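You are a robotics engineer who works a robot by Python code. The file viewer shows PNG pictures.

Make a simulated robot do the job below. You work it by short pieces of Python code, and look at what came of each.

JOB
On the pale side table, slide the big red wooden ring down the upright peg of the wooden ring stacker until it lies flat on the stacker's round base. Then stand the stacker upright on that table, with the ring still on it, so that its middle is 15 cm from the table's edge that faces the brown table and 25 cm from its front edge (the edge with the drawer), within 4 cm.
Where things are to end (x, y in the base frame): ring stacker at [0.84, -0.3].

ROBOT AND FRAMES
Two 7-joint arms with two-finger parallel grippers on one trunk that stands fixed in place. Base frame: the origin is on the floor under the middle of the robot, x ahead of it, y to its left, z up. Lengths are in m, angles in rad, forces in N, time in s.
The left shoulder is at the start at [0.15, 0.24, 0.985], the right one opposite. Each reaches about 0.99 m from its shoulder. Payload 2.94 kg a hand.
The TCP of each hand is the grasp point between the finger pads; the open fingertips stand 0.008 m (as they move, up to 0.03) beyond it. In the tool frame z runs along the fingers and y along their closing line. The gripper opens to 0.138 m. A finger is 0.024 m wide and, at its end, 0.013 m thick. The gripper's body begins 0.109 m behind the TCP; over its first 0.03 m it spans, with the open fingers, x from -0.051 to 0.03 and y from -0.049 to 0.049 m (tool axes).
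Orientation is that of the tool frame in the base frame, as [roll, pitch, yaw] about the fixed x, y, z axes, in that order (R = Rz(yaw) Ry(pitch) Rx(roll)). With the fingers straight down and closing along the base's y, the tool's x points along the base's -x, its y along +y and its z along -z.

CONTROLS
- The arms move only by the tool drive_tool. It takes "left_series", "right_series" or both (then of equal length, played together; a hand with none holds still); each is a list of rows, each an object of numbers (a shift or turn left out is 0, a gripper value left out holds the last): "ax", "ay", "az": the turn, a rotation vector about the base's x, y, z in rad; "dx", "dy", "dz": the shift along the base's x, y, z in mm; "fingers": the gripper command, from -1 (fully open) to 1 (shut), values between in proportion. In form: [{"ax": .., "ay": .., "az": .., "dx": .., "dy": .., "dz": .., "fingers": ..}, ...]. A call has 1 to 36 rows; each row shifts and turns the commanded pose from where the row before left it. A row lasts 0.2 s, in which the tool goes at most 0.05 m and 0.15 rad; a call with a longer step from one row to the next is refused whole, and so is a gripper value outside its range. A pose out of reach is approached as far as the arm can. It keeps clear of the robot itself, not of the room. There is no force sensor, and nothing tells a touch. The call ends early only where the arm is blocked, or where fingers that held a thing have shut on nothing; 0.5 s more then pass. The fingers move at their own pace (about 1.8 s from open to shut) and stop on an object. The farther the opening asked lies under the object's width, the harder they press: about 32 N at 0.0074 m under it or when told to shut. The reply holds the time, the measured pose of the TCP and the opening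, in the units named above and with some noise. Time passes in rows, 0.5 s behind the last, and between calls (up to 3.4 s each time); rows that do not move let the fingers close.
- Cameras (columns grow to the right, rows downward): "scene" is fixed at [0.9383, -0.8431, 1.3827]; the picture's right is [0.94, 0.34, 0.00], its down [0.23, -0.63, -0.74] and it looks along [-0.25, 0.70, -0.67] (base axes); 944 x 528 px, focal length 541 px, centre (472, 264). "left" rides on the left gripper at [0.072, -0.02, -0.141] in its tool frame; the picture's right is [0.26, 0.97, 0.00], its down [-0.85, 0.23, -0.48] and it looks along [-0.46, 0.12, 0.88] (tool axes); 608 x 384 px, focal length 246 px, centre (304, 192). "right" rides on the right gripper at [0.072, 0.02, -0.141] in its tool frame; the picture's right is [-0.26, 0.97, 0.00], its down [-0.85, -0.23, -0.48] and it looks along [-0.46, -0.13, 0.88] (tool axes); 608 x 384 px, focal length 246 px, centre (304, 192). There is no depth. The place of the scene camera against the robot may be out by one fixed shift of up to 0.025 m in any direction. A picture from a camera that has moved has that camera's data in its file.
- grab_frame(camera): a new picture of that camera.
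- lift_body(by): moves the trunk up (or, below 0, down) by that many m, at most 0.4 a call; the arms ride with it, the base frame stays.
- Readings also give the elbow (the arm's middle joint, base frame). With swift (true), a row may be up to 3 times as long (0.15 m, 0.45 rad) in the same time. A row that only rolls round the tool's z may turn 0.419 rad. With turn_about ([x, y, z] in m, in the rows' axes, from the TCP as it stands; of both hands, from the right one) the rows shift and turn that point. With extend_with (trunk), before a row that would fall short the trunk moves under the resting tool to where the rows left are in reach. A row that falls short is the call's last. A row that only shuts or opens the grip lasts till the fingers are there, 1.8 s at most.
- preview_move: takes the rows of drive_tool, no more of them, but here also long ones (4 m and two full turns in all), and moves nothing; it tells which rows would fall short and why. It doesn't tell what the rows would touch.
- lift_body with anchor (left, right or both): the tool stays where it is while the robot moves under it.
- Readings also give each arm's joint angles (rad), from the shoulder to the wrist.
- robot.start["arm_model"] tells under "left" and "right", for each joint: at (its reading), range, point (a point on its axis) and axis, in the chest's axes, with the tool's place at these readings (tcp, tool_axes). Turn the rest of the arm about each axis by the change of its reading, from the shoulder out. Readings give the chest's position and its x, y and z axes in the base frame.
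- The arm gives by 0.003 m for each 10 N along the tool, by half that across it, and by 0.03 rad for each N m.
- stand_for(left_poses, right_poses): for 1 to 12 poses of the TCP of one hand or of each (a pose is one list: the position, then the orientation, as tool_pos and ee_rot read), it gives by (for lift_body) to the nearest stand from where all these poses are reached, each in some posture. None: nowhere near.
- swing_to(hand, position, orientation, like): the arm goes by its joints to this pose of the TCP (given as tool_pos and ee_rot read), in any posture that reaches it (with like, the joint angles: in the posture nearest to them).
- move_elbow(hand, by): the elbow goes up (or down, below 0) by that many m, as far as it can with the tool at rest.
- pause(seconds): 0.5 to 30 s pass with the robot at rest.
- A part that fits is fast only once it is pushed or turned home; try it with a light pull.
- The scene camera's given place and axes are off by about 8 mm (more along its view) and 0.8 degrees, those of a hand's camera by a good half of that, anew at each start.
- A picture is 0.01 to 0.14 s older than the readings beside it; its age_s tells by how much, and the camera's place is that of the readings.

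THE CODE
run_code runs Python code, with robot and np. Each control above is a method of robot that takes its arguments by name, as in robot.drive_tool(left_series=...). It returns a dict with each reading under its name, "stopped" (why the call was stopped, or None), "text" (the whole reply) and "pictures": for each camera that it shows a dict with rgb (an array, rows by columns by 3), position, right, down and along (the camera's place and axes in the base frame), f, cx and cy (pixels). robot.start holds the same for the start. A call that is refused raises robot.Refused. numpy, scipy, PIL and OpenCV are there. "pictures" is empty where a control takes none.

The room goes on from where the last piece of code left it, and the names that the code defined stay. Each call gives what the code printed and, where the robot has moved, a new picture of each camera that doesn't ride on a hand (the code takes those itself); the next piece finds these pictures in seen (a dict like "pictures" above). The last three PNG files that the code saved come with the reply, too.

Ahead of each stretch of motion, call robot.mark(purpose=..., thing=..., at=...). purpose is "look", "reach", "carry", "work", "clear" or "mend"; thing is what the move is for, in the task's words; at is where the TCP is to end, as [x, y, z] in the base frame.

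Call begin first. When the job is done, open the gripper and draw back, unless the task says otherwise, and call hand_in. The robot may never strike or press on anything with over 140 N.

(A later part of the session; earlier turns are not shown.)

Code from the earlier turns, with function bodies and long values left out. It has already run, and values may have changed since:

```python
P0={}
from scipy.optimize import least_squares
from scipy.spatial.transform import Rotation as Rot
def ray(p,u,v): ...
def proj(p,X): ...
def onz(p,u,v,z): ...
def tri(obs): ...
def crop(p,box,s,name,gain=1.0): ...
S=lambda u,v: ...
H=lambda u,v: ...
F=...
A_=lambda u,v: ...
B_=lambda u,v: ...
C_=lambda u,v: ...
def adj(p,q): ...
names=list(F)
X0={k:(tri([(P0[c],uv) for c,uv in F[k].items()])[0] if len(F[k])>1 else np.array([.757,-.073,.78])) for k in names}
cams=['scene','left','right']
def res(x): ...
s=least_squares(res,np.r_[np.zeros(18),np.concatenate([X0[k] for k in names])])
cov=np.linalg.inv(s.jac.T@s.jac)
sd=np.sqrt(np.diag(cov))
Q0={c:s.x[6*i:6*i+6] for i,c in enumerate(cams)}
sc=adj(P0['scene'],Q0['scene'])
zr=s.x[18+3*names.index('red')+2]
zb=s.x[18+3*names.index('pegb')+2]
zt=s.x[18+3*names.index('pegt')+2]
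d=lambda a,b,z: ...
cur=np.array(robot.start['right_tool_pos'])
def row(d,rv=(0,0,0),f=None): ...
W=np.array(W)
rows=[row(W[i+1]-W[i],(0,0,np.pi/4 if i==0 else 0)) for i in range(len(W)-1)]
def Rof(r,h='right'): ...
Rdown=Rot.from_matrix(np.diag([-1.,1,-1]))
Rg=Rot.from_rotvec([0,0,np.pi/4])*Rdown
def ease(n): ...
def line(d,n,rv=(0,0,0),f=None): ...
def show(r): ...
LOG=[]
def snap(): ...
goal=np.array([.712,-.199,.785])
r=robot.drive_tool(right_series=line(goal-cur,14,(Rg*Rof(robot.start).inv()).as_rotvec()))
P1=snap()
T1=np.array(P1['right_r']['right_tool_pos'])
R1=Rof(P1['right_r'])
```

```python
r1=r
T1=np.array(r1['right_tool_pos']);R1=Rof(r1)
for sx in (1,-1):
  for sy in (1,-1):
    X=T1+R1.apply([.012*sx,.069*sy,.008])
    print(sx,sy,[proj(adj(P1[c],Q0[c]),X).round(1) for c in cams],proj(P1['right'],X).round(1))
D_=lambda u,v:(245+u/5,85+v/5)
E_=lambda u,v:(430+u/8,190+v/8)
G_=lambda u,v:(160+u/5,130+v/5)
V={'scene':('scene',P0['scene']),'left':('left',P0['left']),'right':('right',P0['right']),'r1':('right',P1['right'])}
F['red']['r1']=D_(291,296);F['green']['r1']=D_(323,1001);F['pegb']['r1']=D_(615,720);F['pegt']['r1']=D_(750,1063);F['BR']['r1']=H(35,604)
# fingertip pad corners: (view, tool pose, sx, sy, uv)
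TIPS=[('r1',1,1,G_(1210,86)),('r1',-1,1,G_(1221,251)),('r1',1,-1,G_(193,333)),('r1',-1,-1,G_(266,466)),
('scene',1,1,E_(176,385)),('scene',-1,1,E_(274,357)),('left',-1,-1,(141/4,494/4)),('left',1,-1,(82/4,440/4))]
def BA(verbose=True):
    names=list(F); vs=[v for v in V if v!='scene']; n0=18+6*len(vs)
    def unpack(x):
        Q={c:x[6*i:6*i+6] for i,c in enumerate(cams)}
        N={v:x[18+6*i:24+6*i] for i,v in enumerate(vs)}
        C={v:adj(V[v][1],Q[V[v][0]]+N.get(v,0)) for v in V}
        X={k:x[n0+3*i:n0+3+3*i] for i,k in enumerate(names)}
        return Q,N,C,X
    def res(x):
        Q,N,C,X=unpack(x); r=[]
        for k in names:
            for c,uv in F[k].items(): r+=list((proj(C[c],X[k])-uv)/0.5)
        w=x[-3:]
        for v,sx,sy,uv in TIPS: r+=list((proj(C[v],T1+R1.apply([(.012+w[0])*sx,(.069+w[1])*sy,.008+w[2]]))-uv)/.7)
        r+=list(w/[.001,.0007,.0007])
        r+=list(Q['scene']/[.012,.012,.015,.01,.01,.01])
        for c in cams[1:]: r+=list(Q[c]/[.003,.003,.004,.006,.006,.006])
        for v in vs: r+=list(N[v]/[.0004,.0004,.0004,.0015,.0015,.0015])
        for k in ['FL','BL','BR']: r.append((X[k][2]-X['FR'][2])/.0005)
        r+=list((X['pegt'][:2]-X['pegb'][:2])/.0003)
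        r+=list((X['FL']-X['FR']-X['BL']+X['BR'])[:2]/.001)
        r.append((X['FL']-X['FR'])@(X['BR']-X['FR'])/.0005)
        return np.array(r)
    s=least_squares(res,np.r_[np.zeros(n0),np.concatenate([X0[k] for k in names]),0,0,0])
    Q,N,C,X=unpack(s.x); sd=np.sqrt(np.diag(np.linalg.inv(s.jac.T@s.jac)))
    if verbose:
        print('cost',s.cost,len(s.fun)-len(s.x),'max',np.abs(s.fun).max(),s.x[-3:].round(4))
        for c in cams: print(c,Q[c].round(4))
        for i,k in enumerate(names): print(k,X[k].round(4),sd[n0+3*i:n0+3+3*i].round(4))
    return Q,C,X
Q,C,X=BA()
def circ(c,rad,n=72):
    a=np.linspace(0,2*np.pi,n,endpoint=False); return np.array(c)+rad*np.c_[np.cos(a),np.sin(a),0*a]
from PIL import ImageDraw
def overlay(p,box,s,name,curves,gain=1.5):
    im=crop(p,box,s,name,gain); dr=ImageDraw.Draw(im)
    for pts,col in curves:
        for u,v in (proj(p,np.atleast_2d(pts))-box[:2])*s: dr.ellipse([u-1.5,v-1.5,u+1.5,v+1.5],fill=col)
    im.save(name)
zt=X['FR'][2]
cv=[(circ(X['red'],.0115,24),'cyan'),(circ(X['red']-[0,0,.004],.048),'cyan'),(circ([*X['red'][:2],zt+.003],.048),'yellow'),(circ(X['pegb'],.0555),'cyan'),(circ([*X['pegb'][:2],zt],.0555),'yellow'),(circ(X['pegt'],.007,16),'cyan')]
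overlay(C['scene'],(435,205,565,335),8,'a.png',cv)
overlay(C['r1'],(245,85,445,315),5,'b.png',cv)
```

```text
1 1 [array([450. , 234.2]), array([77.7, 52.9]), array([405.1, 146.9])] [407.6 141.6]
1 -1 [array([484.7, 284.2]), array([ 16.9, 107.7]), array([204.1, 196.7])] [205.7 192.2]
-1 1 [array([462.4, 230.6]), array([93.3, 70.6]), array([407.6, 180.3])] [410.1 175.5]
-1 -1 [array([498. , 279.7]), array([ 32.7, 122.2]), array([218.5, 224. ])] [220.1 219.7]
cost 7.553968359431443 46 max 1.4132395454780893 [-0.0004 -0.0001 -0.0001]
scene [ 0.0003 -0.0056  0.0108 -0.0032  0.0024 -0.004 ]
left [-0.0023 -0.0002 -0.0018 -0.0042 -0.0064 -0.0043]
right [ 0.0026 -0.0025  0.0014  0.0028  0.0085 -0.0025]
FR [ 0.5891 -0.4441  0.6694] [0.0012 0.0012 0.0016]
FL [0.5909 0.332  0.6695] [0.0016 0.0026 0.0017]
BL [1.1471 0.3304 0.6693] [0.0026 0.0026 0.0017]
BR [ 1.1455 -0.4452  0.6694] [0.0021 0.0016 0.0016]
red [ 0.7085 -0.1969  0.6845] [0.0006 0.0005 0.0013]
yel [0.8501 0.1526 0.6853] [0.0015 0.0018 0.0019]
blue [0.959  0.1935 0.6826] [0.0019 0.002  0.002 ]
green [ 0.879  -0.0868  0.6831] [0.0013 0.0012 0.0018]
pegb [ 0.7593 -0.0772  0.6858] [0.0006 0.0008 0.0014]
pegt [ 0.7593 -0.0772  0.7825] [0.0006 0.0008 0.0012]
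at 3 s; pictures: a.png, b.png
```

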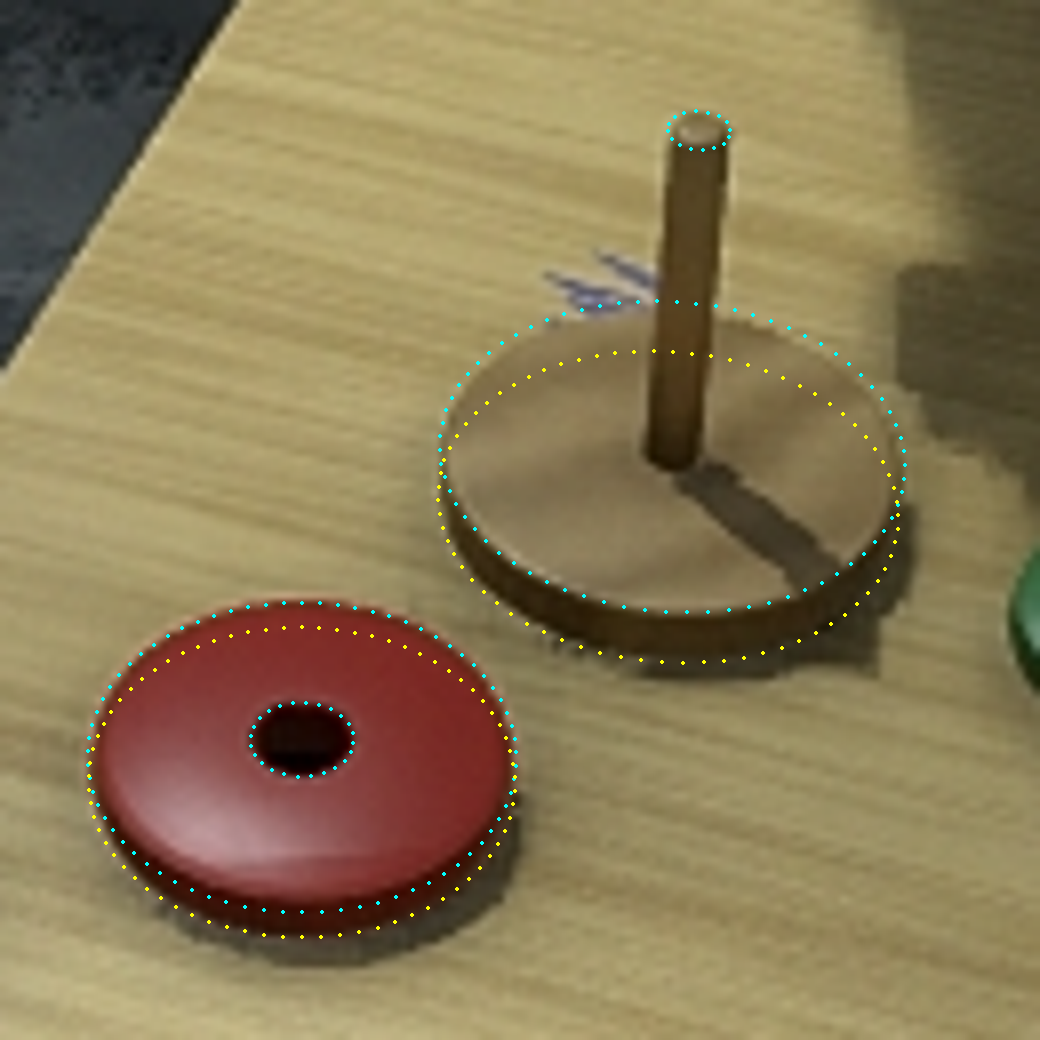

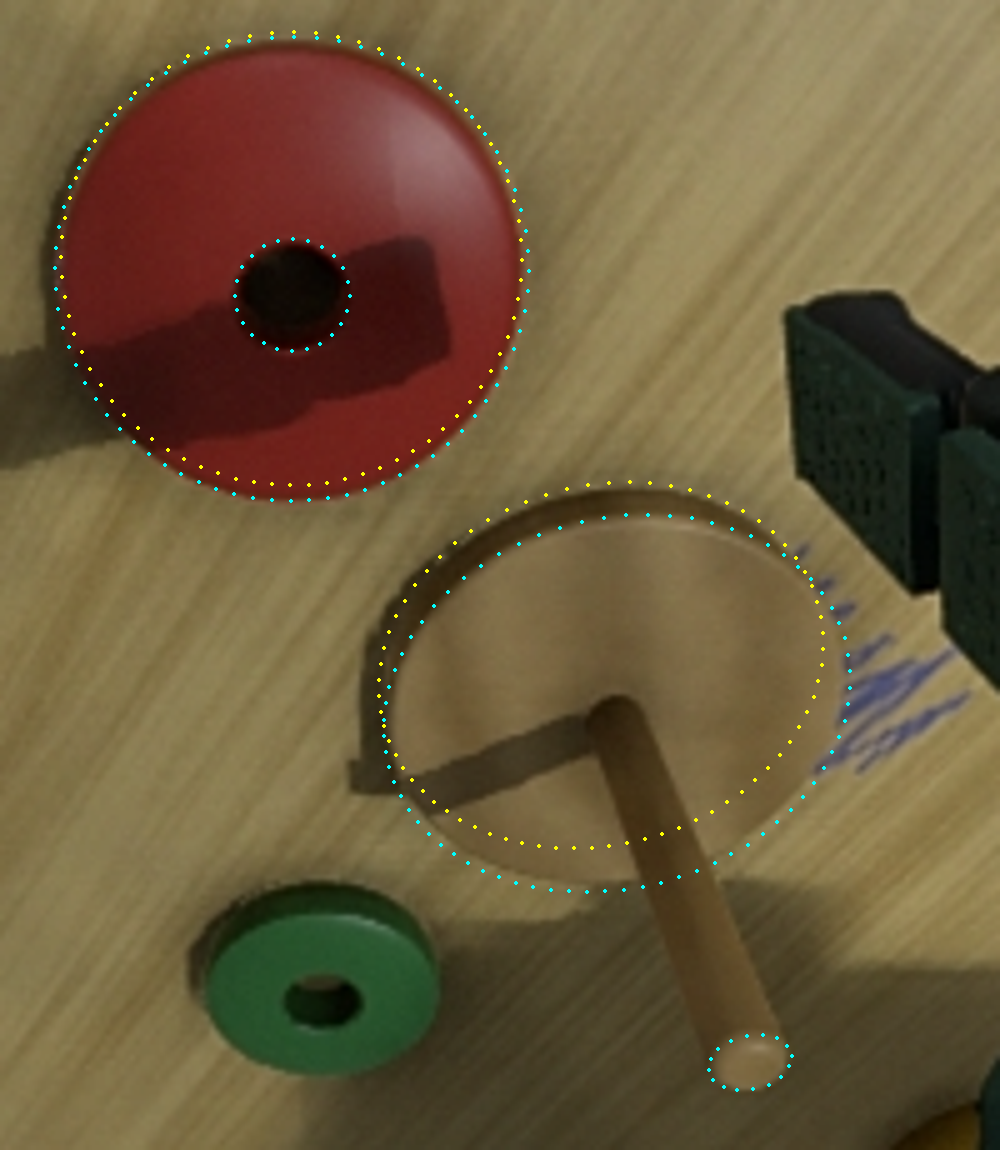

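```python
fw=lambda w:1-2*w/.138
cmd=goal.copy()
goal=np.array([.7083,-.1972,.706])
robot.mark(purpose='reach',thing='big red wooden ring',at=[.7085,-.197,.696])
r=robot.drive_tool(right_series=line(goal-cmd,6,f=fw(.108))); cmd=goal.copy()
show(r); r2=r
P2=snap()
crop(P2['right'],(0,0,608,384),2,'a.png',1.5)
crop(P2['scene'],(420,220,550,350),8,'b.png',2.0)
crop(P2['right'],(190,90,420,270),6,'c.png',2.5)
```

```text
stopped None t 5.1
right_tool_pos [0.7098, -0.1994, 0.7063]
right_ee_rot [3.136, 0.002, -2.351]
right_grip_width 0.1078
right_joint angles [1.548, 1.018, -1.129, 1.758, 1.531, -1.59, 0.279]
right_elbow [0.4579, -0.4553, 0.959]
left_tool_pos [0.6516, 0.1509, 1.0024]
at 5 s; pictures: scene, a.png, b.png, c.png
```

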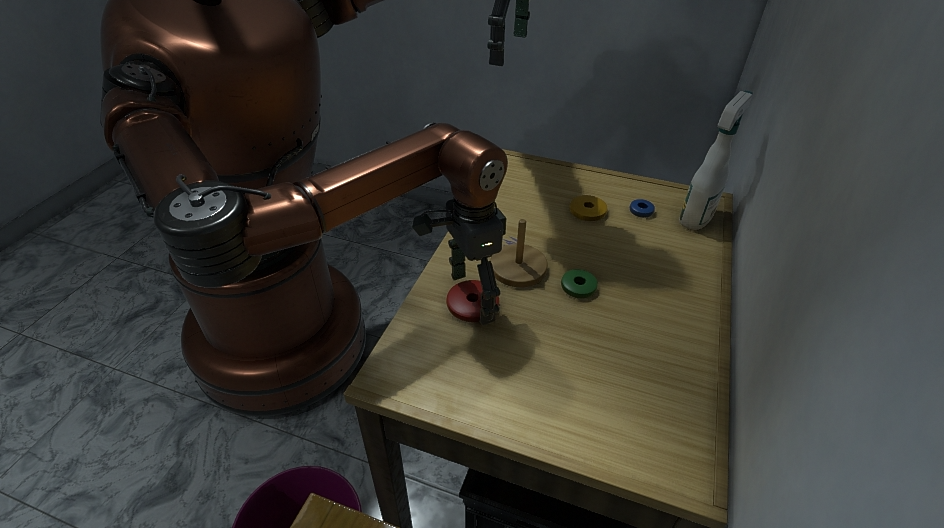

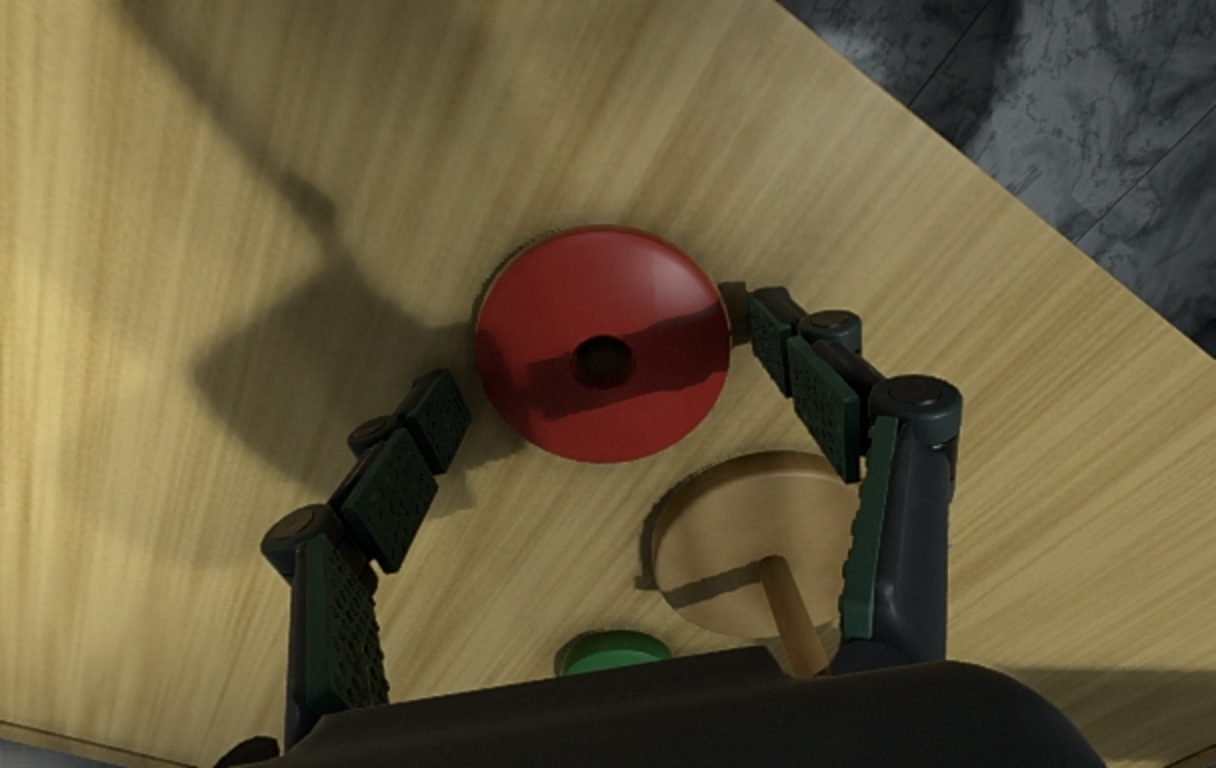

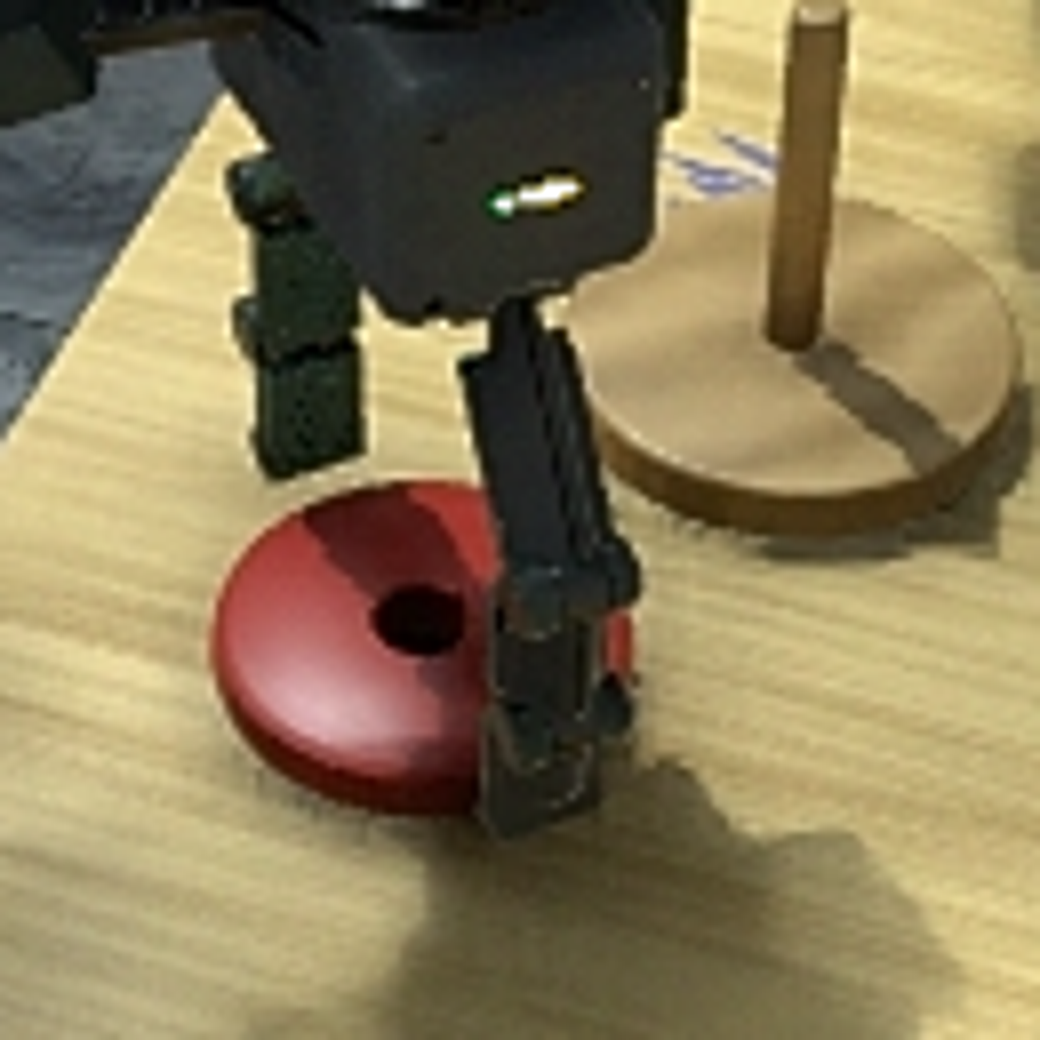

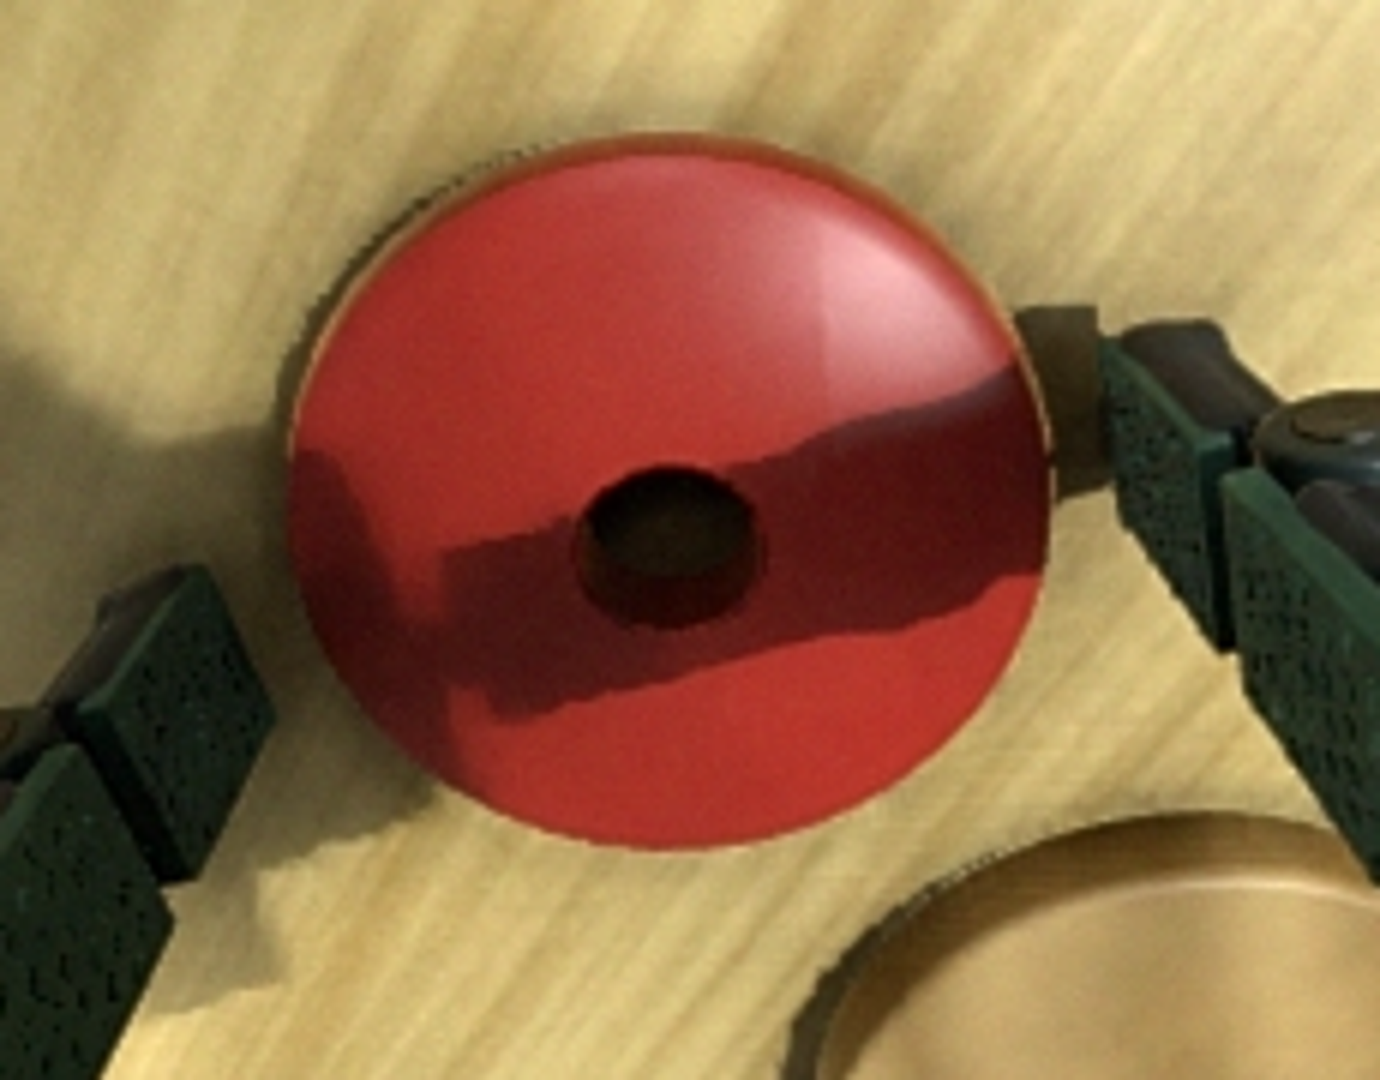

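```python
# camera-in-tool from the start readings
def camR(p): return np.stack([p['right'],p['down'],p['along']],1)
for rr,pp in [(robot.start,P0),(r1,P1),(r2,P2)]:
    print(Rof(rr).inv().apply(pp['right']['position']-np.array(rr['right_tool_pos'])).round(4))
Rs=Rof(robot.start); ct=Rs.inv().apply(P0['right']['position']-np.array(robot.start['right_tool_pos'])); cR=Rs.inv()*Rot.from_matrix(camR(P0['right']))
def tool(p):
    R=Rot.from_matrix(camR(p))*cR.inv(); return p['position']-R.apply(ct),R
T2,R2=tool(P2['right']); print(T2.round(4),R2.as_euler('xyz').round(4), P2['right_r'])
J_=lambda u,v:(190+u/6,90+v/6)
V['r2']=('right',P2['right']); F['red']['r2']=J_(670,550); F['pegb']['r2']=H(772,567)
Q,C,X=BA()
tp=[(1,1,J_(1099,343)),(-1,1,J_(1117,517)),(1,-1,J_(205,566)),(-1,-1,J_(279,715))]
def f(w): return np.concatenate([proj(C['r2'],T2+R2.apply([.0116*sx+w[2],.0539*sy+w[1],w[0]]))-uv for sx,sy,uv in tp])
s=least_squares(f,[.02,0,0]);print(s.x.round(4),s.fun.round(1))
s=least_squares(lambda w:f([w[0],0,0]),[.02]);print(s.x.round(4),s.fun.round(1))
print('ring in tool',R2.inv().apply(X['red']-T2).round(4))
for sx in (1,-1): print((proj(C['scene'],T2+R2.apply([.0116*sx,.0539,s.x[0]]))-[420,220])*8)
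```

```text
[ 0.0728  0.0187 -0.1388]
[ 0.0722  0.0188 -0.1422]
[ 0.0721  0.0191 -0.1413]
[ 0.7097 -0.1989  0.7086] [ 3.1356e+00 -1.4000e-03 -2.3513e+00] {'stopped': None, 'text': 'taken', 'taken': ''}
cost 9.131231310426253 50 max 1.360784780502121 [-0.0004 -0.0001 -0.0001]
scene [ 0.0001 -0.0057  0.0112 -0.0033  0.0028 -0.0041]
left [-0.0024 -0.0004 -0.0014 -0.0049 -0.007  -0.0041]
right [ 0.003  -0.003   0.0015  0.0015  0.0082 -0.0023]
FR [ 0.5894 -0.4441  0.6699] [0.0012 0.0012 0.0016]
FL [0.5914 0.3313 0.6699] [0.0015 0.0025 0.0017]
BL [1.1472 0.3297 0.6698] [0.0026 0.0026 0.0016]
BR [ 1.1453 -0.4454  0.67  ] [0.002  0.0015 0.0016]
red [ 0.7089 -0.197   0.6848] [0.0005 0.0004 0.0013]
yel [0.8503 0.1522 0.6856] [0.0015 0.0018 0.0019]
blue [0.9591 0.193  0.6829] [0.0019 0.0019 0.0019]
green [ 0.8792 -0.0869  0.6834] [0.0013 0.0011 0.0017]
pegb [ 0.7594 -0.0773  0.6858] [0.0006 0.0008 0.0013]
pegt [ 0.7594 -0.0773  0.7826] [0.0006 0.0008 0.0012]
[0.0243 0.0007 0.0002] [-0.6 -0.3  0.5  0.9  0.2 -0.9 -0.   0.4]
[0.0247] [-1.8 -0.  -0.7  1.  -0.5 -0.7 -0.7  0.5]
ring in tool [-0.0008  0.0018  0.0238]
[276.98305495 489.94223558]
[368.40342078 460.54389937]
at 5 s; pictures: none, as the robot has not moved
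```

```python
L=[robot.grab_frame(camera='right')['pictures']['right'] for i in range(8)]
for p in L: print(p['position'],p['along'],p['right'])
L=[robot.grab_frame(camera='left')['pictures']['left'] for i in range(3)]
for p in [P0['left'],P1['left'],P2['left']]+L: print(p['position'],p['along'],p['right'])
print(P2['right']['position'],r2['text'])
```

```text
[ 0.6459 -0.238   0.8476] [ 0.4085  0.2407 -0.8804] [-0.5032  0.8642  0.0028]
[ 0.6459 -0.238   0.8476] [ 0.4085  0.2407 -0.8804] [-0.5032  0.8642  0.0028]
[ 0.6459 -0.238   0.8476] [ 0.4085  0.2407 -0.8804] [-0.5032  0.8642  0.0028]
[ 0.6459 -0.238   0.8476] [ 0.4085  0.2407 -0.8804] [-0.5032  0.8642  0.0028]
[ 0.6459 -0.238   0.8476] [ 0.4085  0.2407 -0.8804] [-0.5032  0.8642  0.0028]
[ 0.6459 -0.238   0.8476] [ 0.4085  0.2407 -0.8804] [-0.5032  0.8642  0.0028]
[ 0.6459 -0.238   0.8476] [ 0.4085  0.2407 -0.8804] [-0.5032  0.8642  0.0028]
[ 0.6459 -0.238   0.8476] [ 0.4085  0.2407 -0.8804] [-0.5032  0.8642  0.0028]
[0.5802 0.1316 1.1443] [ 0.4575  0.1261 -0.8802] [-0.2625  0.9649  0.0018]
[0.5801 0.1319 1.1442] [ 0.4571  0.1261 -0.8804] [-0.2625  0.9649  0.0019]
[0.5801 0.1319 1.1442] [ 0.4571  0.1261 -0.8804] [-0.2626  0.9649  0.0019]
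[0.5801 0.1319 1.1442] [ 0.4571  0.1261 -0.8804] [-0.2626  0.9649  0.0019]
[0.5801 0.1319 1.1442] [ 0.4571  0.1261 -0.8804] [-0.2626  0.9649  0.0019]
[0.5801 0.1319 1.1442] [ 0.4571  0.1261 -0.8804] [-0.2626  0.9649  0.0019]
[ 0.6459 -0.238   0.8476] clock: 5.1
left_tool_pos: [0.6516, 0.1509, 1.0024]
left_ee_rot: [3.141, -0.002, 3.14]
left_grip_width: 0.1381
left_joint angles: [2.005, 1.011, -0.937, 1.672, 1.937, -2.011, 1.244]
left_elbow: [0.4619, 0.407, 1.1028]
right_tool_pos: [0.7098, -0.1994, 0.7063]
right_ee_rot: [3.136, 0.002, -2.351]
right_grip_width: 0.1078
right_joint angles: [1.548, 1.018, -1.129, 1.758, 1.531, -1.59, 0.279]
right_elbow: [0.4579, -0.4553, 0.959]
right joints allow a turn about the tool's z of: [2.618, -3.142]
trunk travel left (down, up): [-0.138, 0.596]
chest position: [0.1043, -0.0006, 0.9681]
chest axes: [[0.9576, 0.0, -0.2881], [0.0, 1.0, 0.0], [0.2881, 0.0, 0.9576]]
at 5 s; pictures: none, as the robot has not moved
```

```python
robot.mark(purpose='reach',thing='big red wooden ring',at=[.709,-.1975,.6975])
d=np.array([-.0004,.0016,-.0088])
r=robot.drive_tool(right_series=line(d,2)+[row((0,0,0),f=fw(.084))]); cmd+=d
show(r); r3=r
P3=snap()
crop(P3['scene'],(420,220,550,350),8,'b.png',2.0)
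crop(P3['right'],(190,90,420,270),6,'c.png',2.5)
crop(P3['left'],(20,20,220,170),6,'a.png',1.6)
```

```text
stopped None t 7.1
right_tool_pos [0.7104, -0.196, 0.6959]
right_ee_rot [3.138, 0.001, -2.351]
right_grip_width 0.0923
right_joint angles [1.536, 1.007, -1.136, 1.754, 1.515, -1.581, 0.283]
right_elbow [0.4593, -0.4496, 0.9534]
left_tool_pos [0.6514, 0.151, 1.0024]
at 7 s; pictures: scene, b.png, c.png, a.png
```

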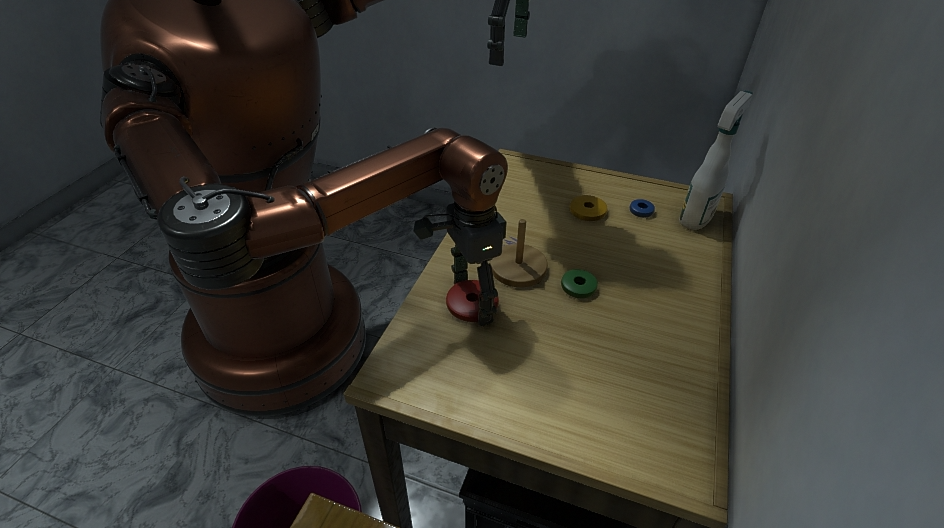

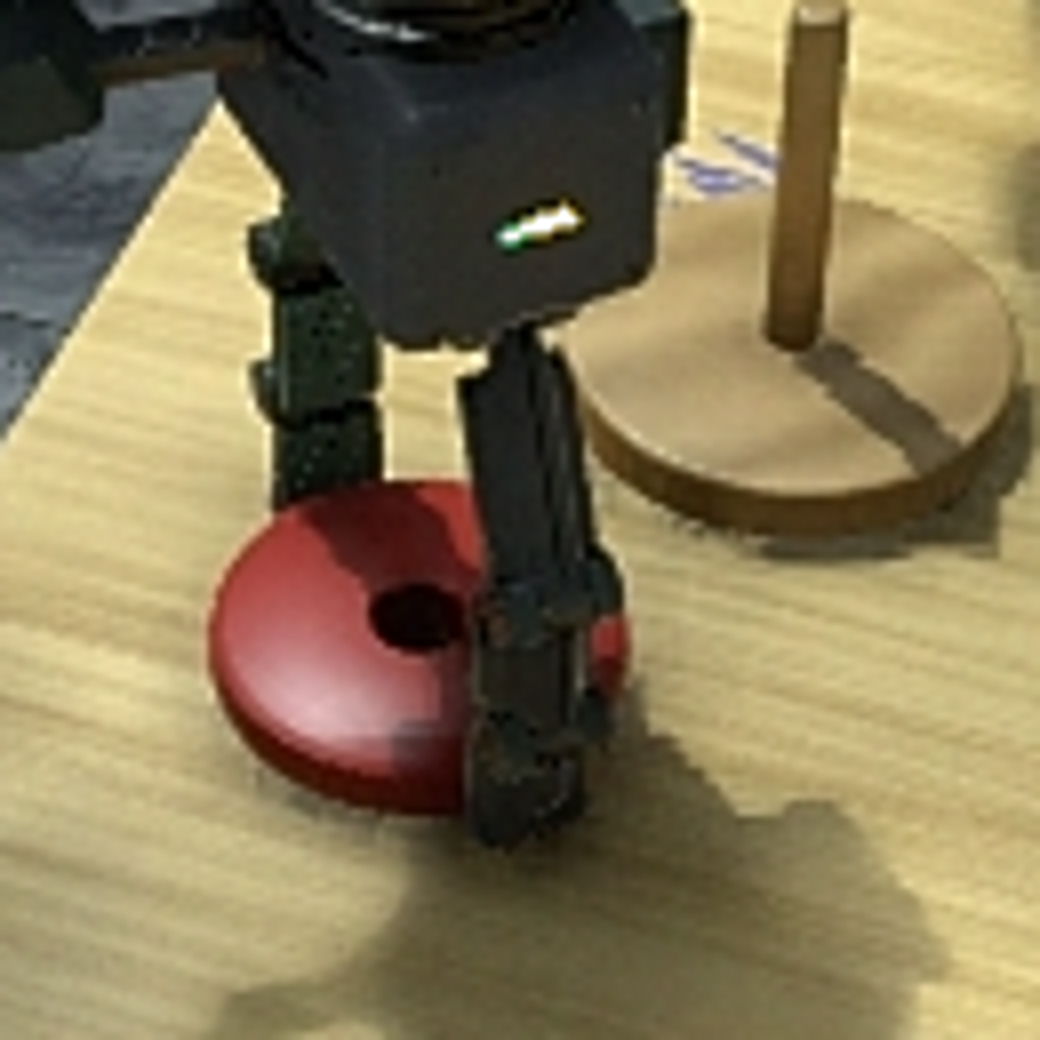

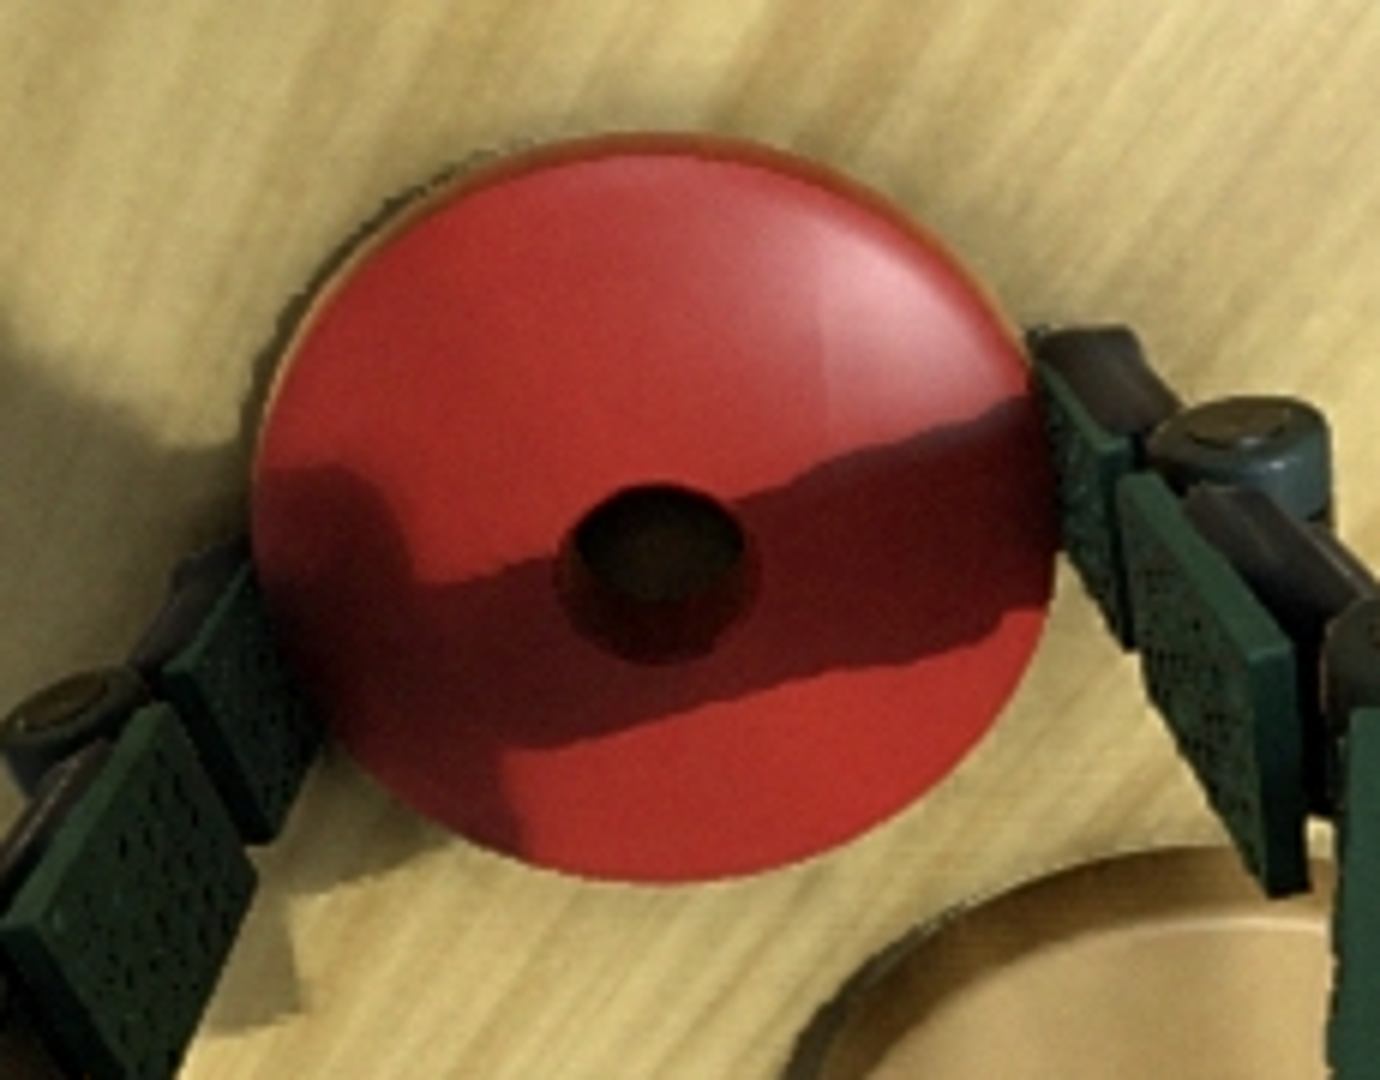

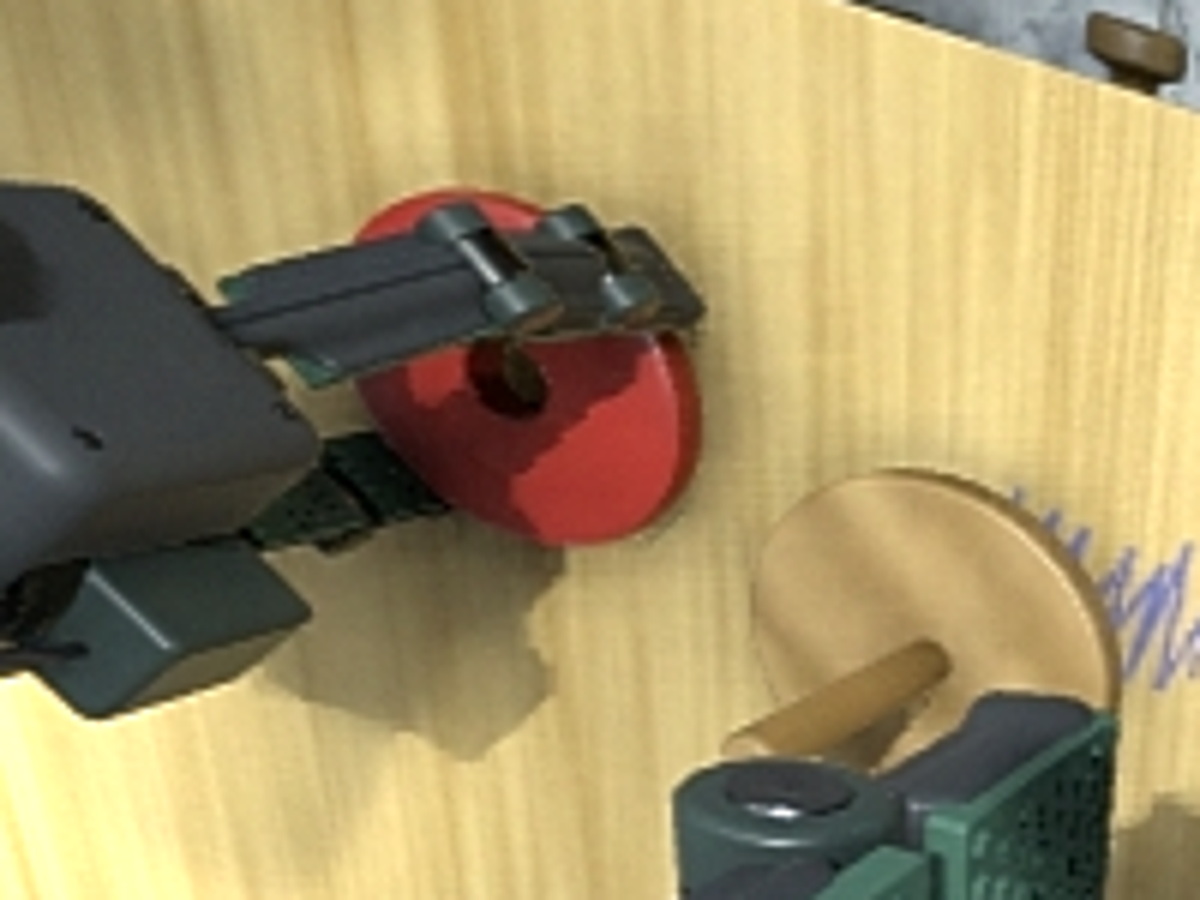

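```python
from scipy.interpolate import BSpline
def curve(ctrl,n,f=None,rv=(0,0,0)):
    ctrl=np.array(ctrl,float);k=min(3,len(ctrl)-1);m=len(ctrl)
    t=np.r_[[0]*k,np.linspace(0,1,m-k+1),[1]*k]
    pts=BSpline(t,ctrl,k)(np.linspace(0,1,500))
    s=np.r_[0,np.cumsum(np.linalg.norm(np.diff(pts,axis=0),axis=1))];s/=s[-1]
    e=ease(n);W=np.c_[[np.interp(e,s,pts[:,i]) for i in range(3)]].T
    return [row(W[i+1]-W[i],np.array(rv)*(e[i+1]-e[i]),f) for i in range(n)],W
h=np.array([.0512,.119,0]);z=np.array([0,0,1.])
rows,W=curve([0*z,.07*z,.145*z,.5*h+.145*z,h+.145*z,h+.122*z],13)
print(W.round(3))
robot.mark(purpose='carry',thing='big red wooden ring',at=[.760,-.077,.818])
r=robot.drive_tool(right_series=rows); cmd+=W[-1]
show(r); r4=r
P4=snap()
crop(P4['scene'],(460,160,590,290),8,'b.png',2.0)
crop(P4['right'],(190,90,420,270),6,'c.png',2.0)
crop(P4['left'],(20,70,220,220),6,'a.png',1.6)
```

```text
[[0.    0.    0.   ]
 [0.    0.    0.004]
 [0.    0.    0.017]
 [0.    0.    0.036]
 [0.    0.    0.06 ]
 [0.001 0.002 0.087]
 [0.003 0.006 0.116]
 [0.01  0.023 0.139]
 [0.021 0.049 0.145]
 [0.032 0.075 0.145]
 [0.042 0.097 0.143]
 [0.048 0.113 0.137]
 [0.051 0.119 0.126]
 [0.051 0.119 0.122]]
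stopped None t 10.5
right_tool_pos [0.7584, -0.0774, 0.818]
right_ee_rot [3.138, 0.001, -2.351]
right_grip_width 0.0923
right_joint angles [1.824, 0.723, -1.117, 1.403, 1.614, -1.751, 0.291]
right_elbow [0.514, -0.3329, 1.0133]
left_tool_pos [0.6517, 0.1511, 1.0023]
at 11 s; pictures: scene, b.png, c.png, a.png
```

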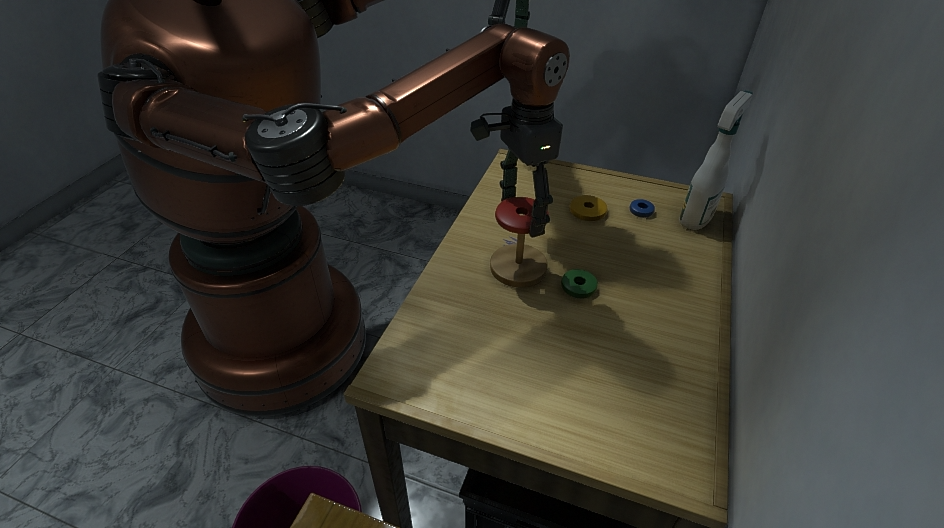

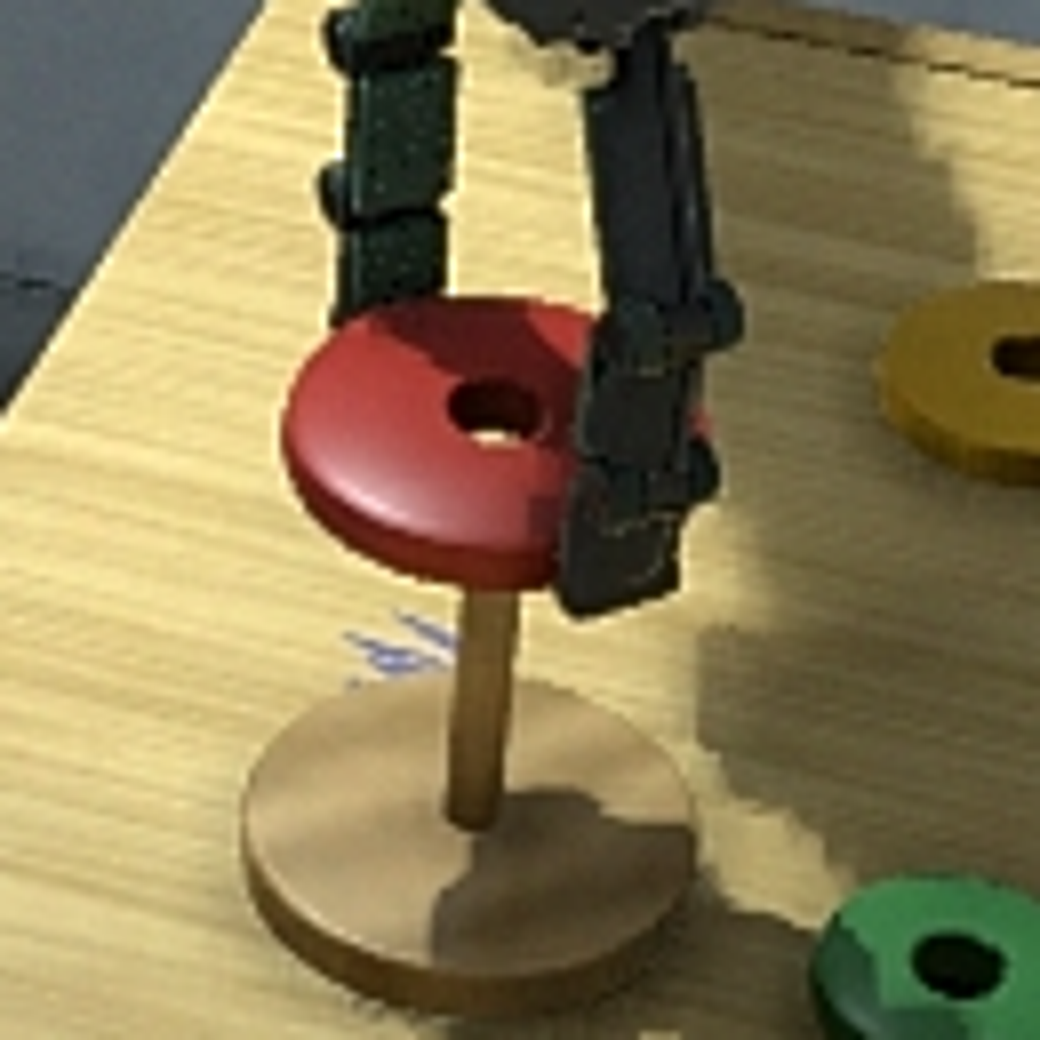

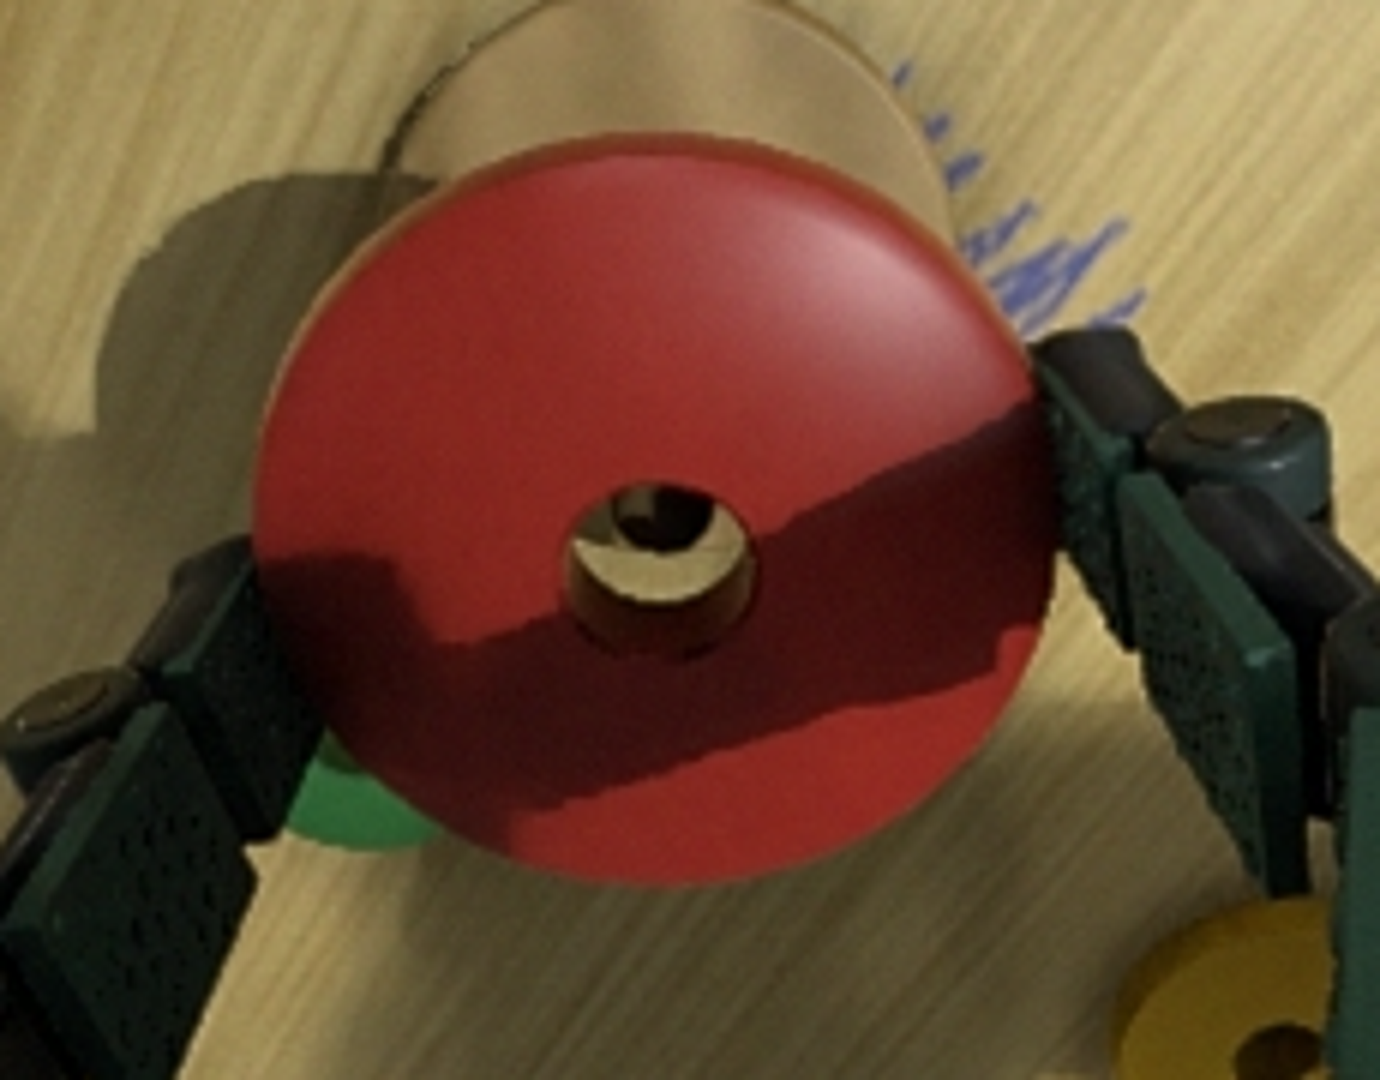

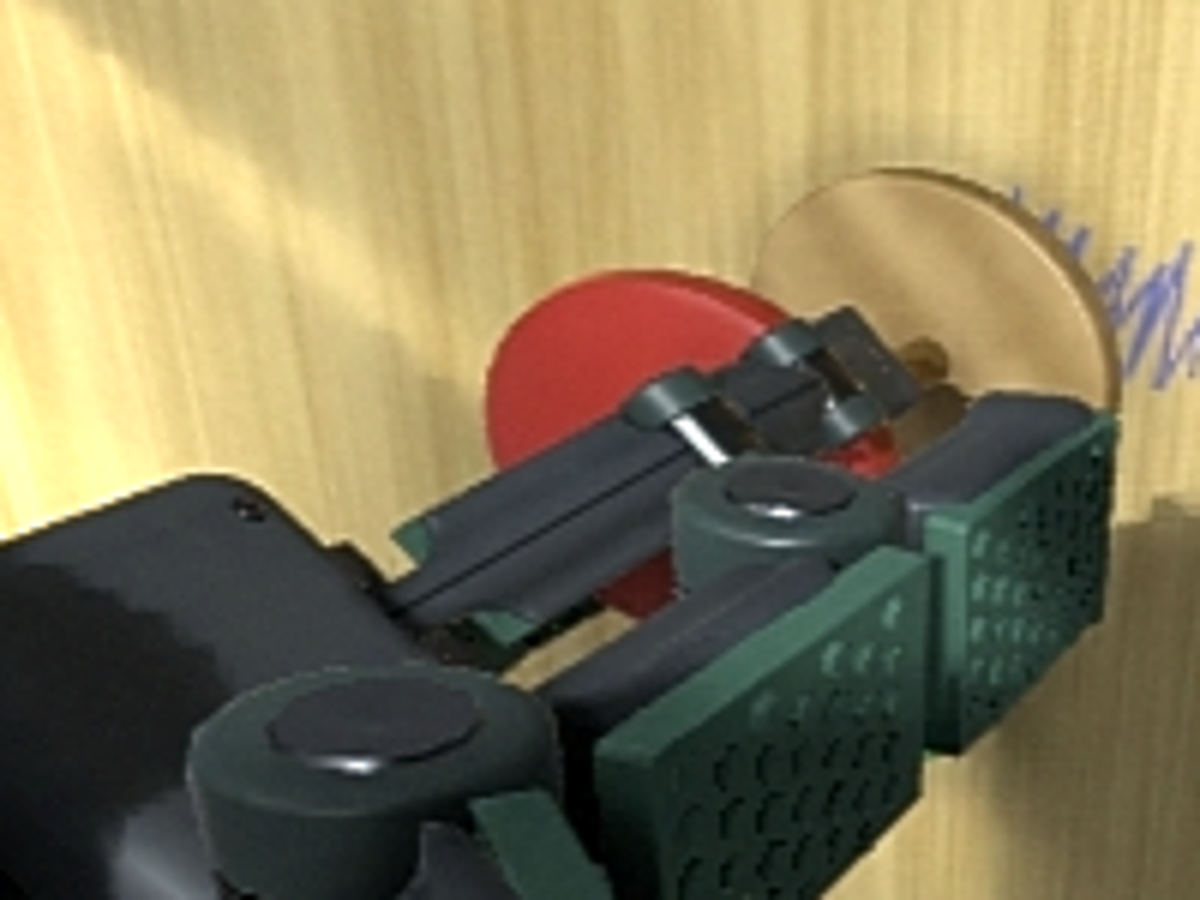

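```python
c4=adj(P4['right'],Q['right'])
Xh,e=tri([(c4,J_(660,573)),(C['scene'],(460+497/8,160+411/8))]);print('hole',Xh.round(4),e)
Xp,e=tri([(c4,J_(662,507)),(C['scene'],F['pegt']['scene'])]);print('peg top',Xp.round(4),e,X['pegt'].round(4))
print(onz(c4,*J_(660,573),.807).round(4),onz(c4,*J_(662,507),.782).round(4),onz(C['scene'],460+497/8,160+411/8,.807).round(4))
```

```text
hole [ 0.7583 -0.0772  0.8051] [array([-0.1, -1.5]), array([ 0.5, -0.3])]
peg top [ 0.76   -0.076   0.7822] [array([-0.1, -1.1]), array([ 0.4, -0.2])] [ 0.7594 -0.0773  0.7826]
[ 0.7584 -0.077   0.807 ] [ 0.7609 -0.0754  0.782 ] [ 0.7582 -0.0809  0.807 ]
at 11 s; pictures: none, as the robot has not moved
```

```python
o=np.array([.0014,.0007,0])
rows,W=curve([0*z,o-.003*z,o-.008*z,o-.02*z,o-.06*z,o-.106*z],11)
print(W.round(4))
robot.mark(purpose='carry',thing='big red wooden ring',at=[.760,-.077,.712])
r=robot.drive_tool(right_series=rows); cmd+=W[-1]
show(r); r5=r
P5=snap()
crop(P5['scene'],(460,185,590,315),8,'b.png',2.0)
crop(P5['right'],(150,80,450,340),4,'c.png',2.0)
crop(P5['left'],(70,60,240,190),7,'a.png',1.6)
```

```text
[[ 0.      0.      0.    ]
 [ 0.0008  0.0004 -0.0023]
 [ 0.0014  0.0007 -0.009 ]
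 [ 0.0014  0.0007 -0.0192]
 [ 0.0014  0.0007 -0.0317]
 [ 0.0014  0.0007 -0.0457]
 [ 0.0014  0.0007 -0.0601]
 [ 0.0014  0.0007 -0.0741]
 [ 0.0014  0.0007 -0.0866]
 [ 0.0014  0.0007 -0.0967]
 [ 0.0014  0.0007 -0.1035]
 [ 0.0014  0.0007 -0.106 ]]
stopped None t 13.0
right_tool_pos [0.7574, -0.0768, 0.7126]
right_ee_rot [3.138, 0.001, -2.351]
right_grip_width 0.0923
right_joint angles [1.691, 0.698, -1.187, 1.438, 1.513, -1.613, 0.3]
right_elbow [0.5131, -0.3375, 0.9595]
left_tool_pos [0.6517, 0.151, 1.0024]
at 13 s; pictures: scene, b.png, c.png, a.png
```

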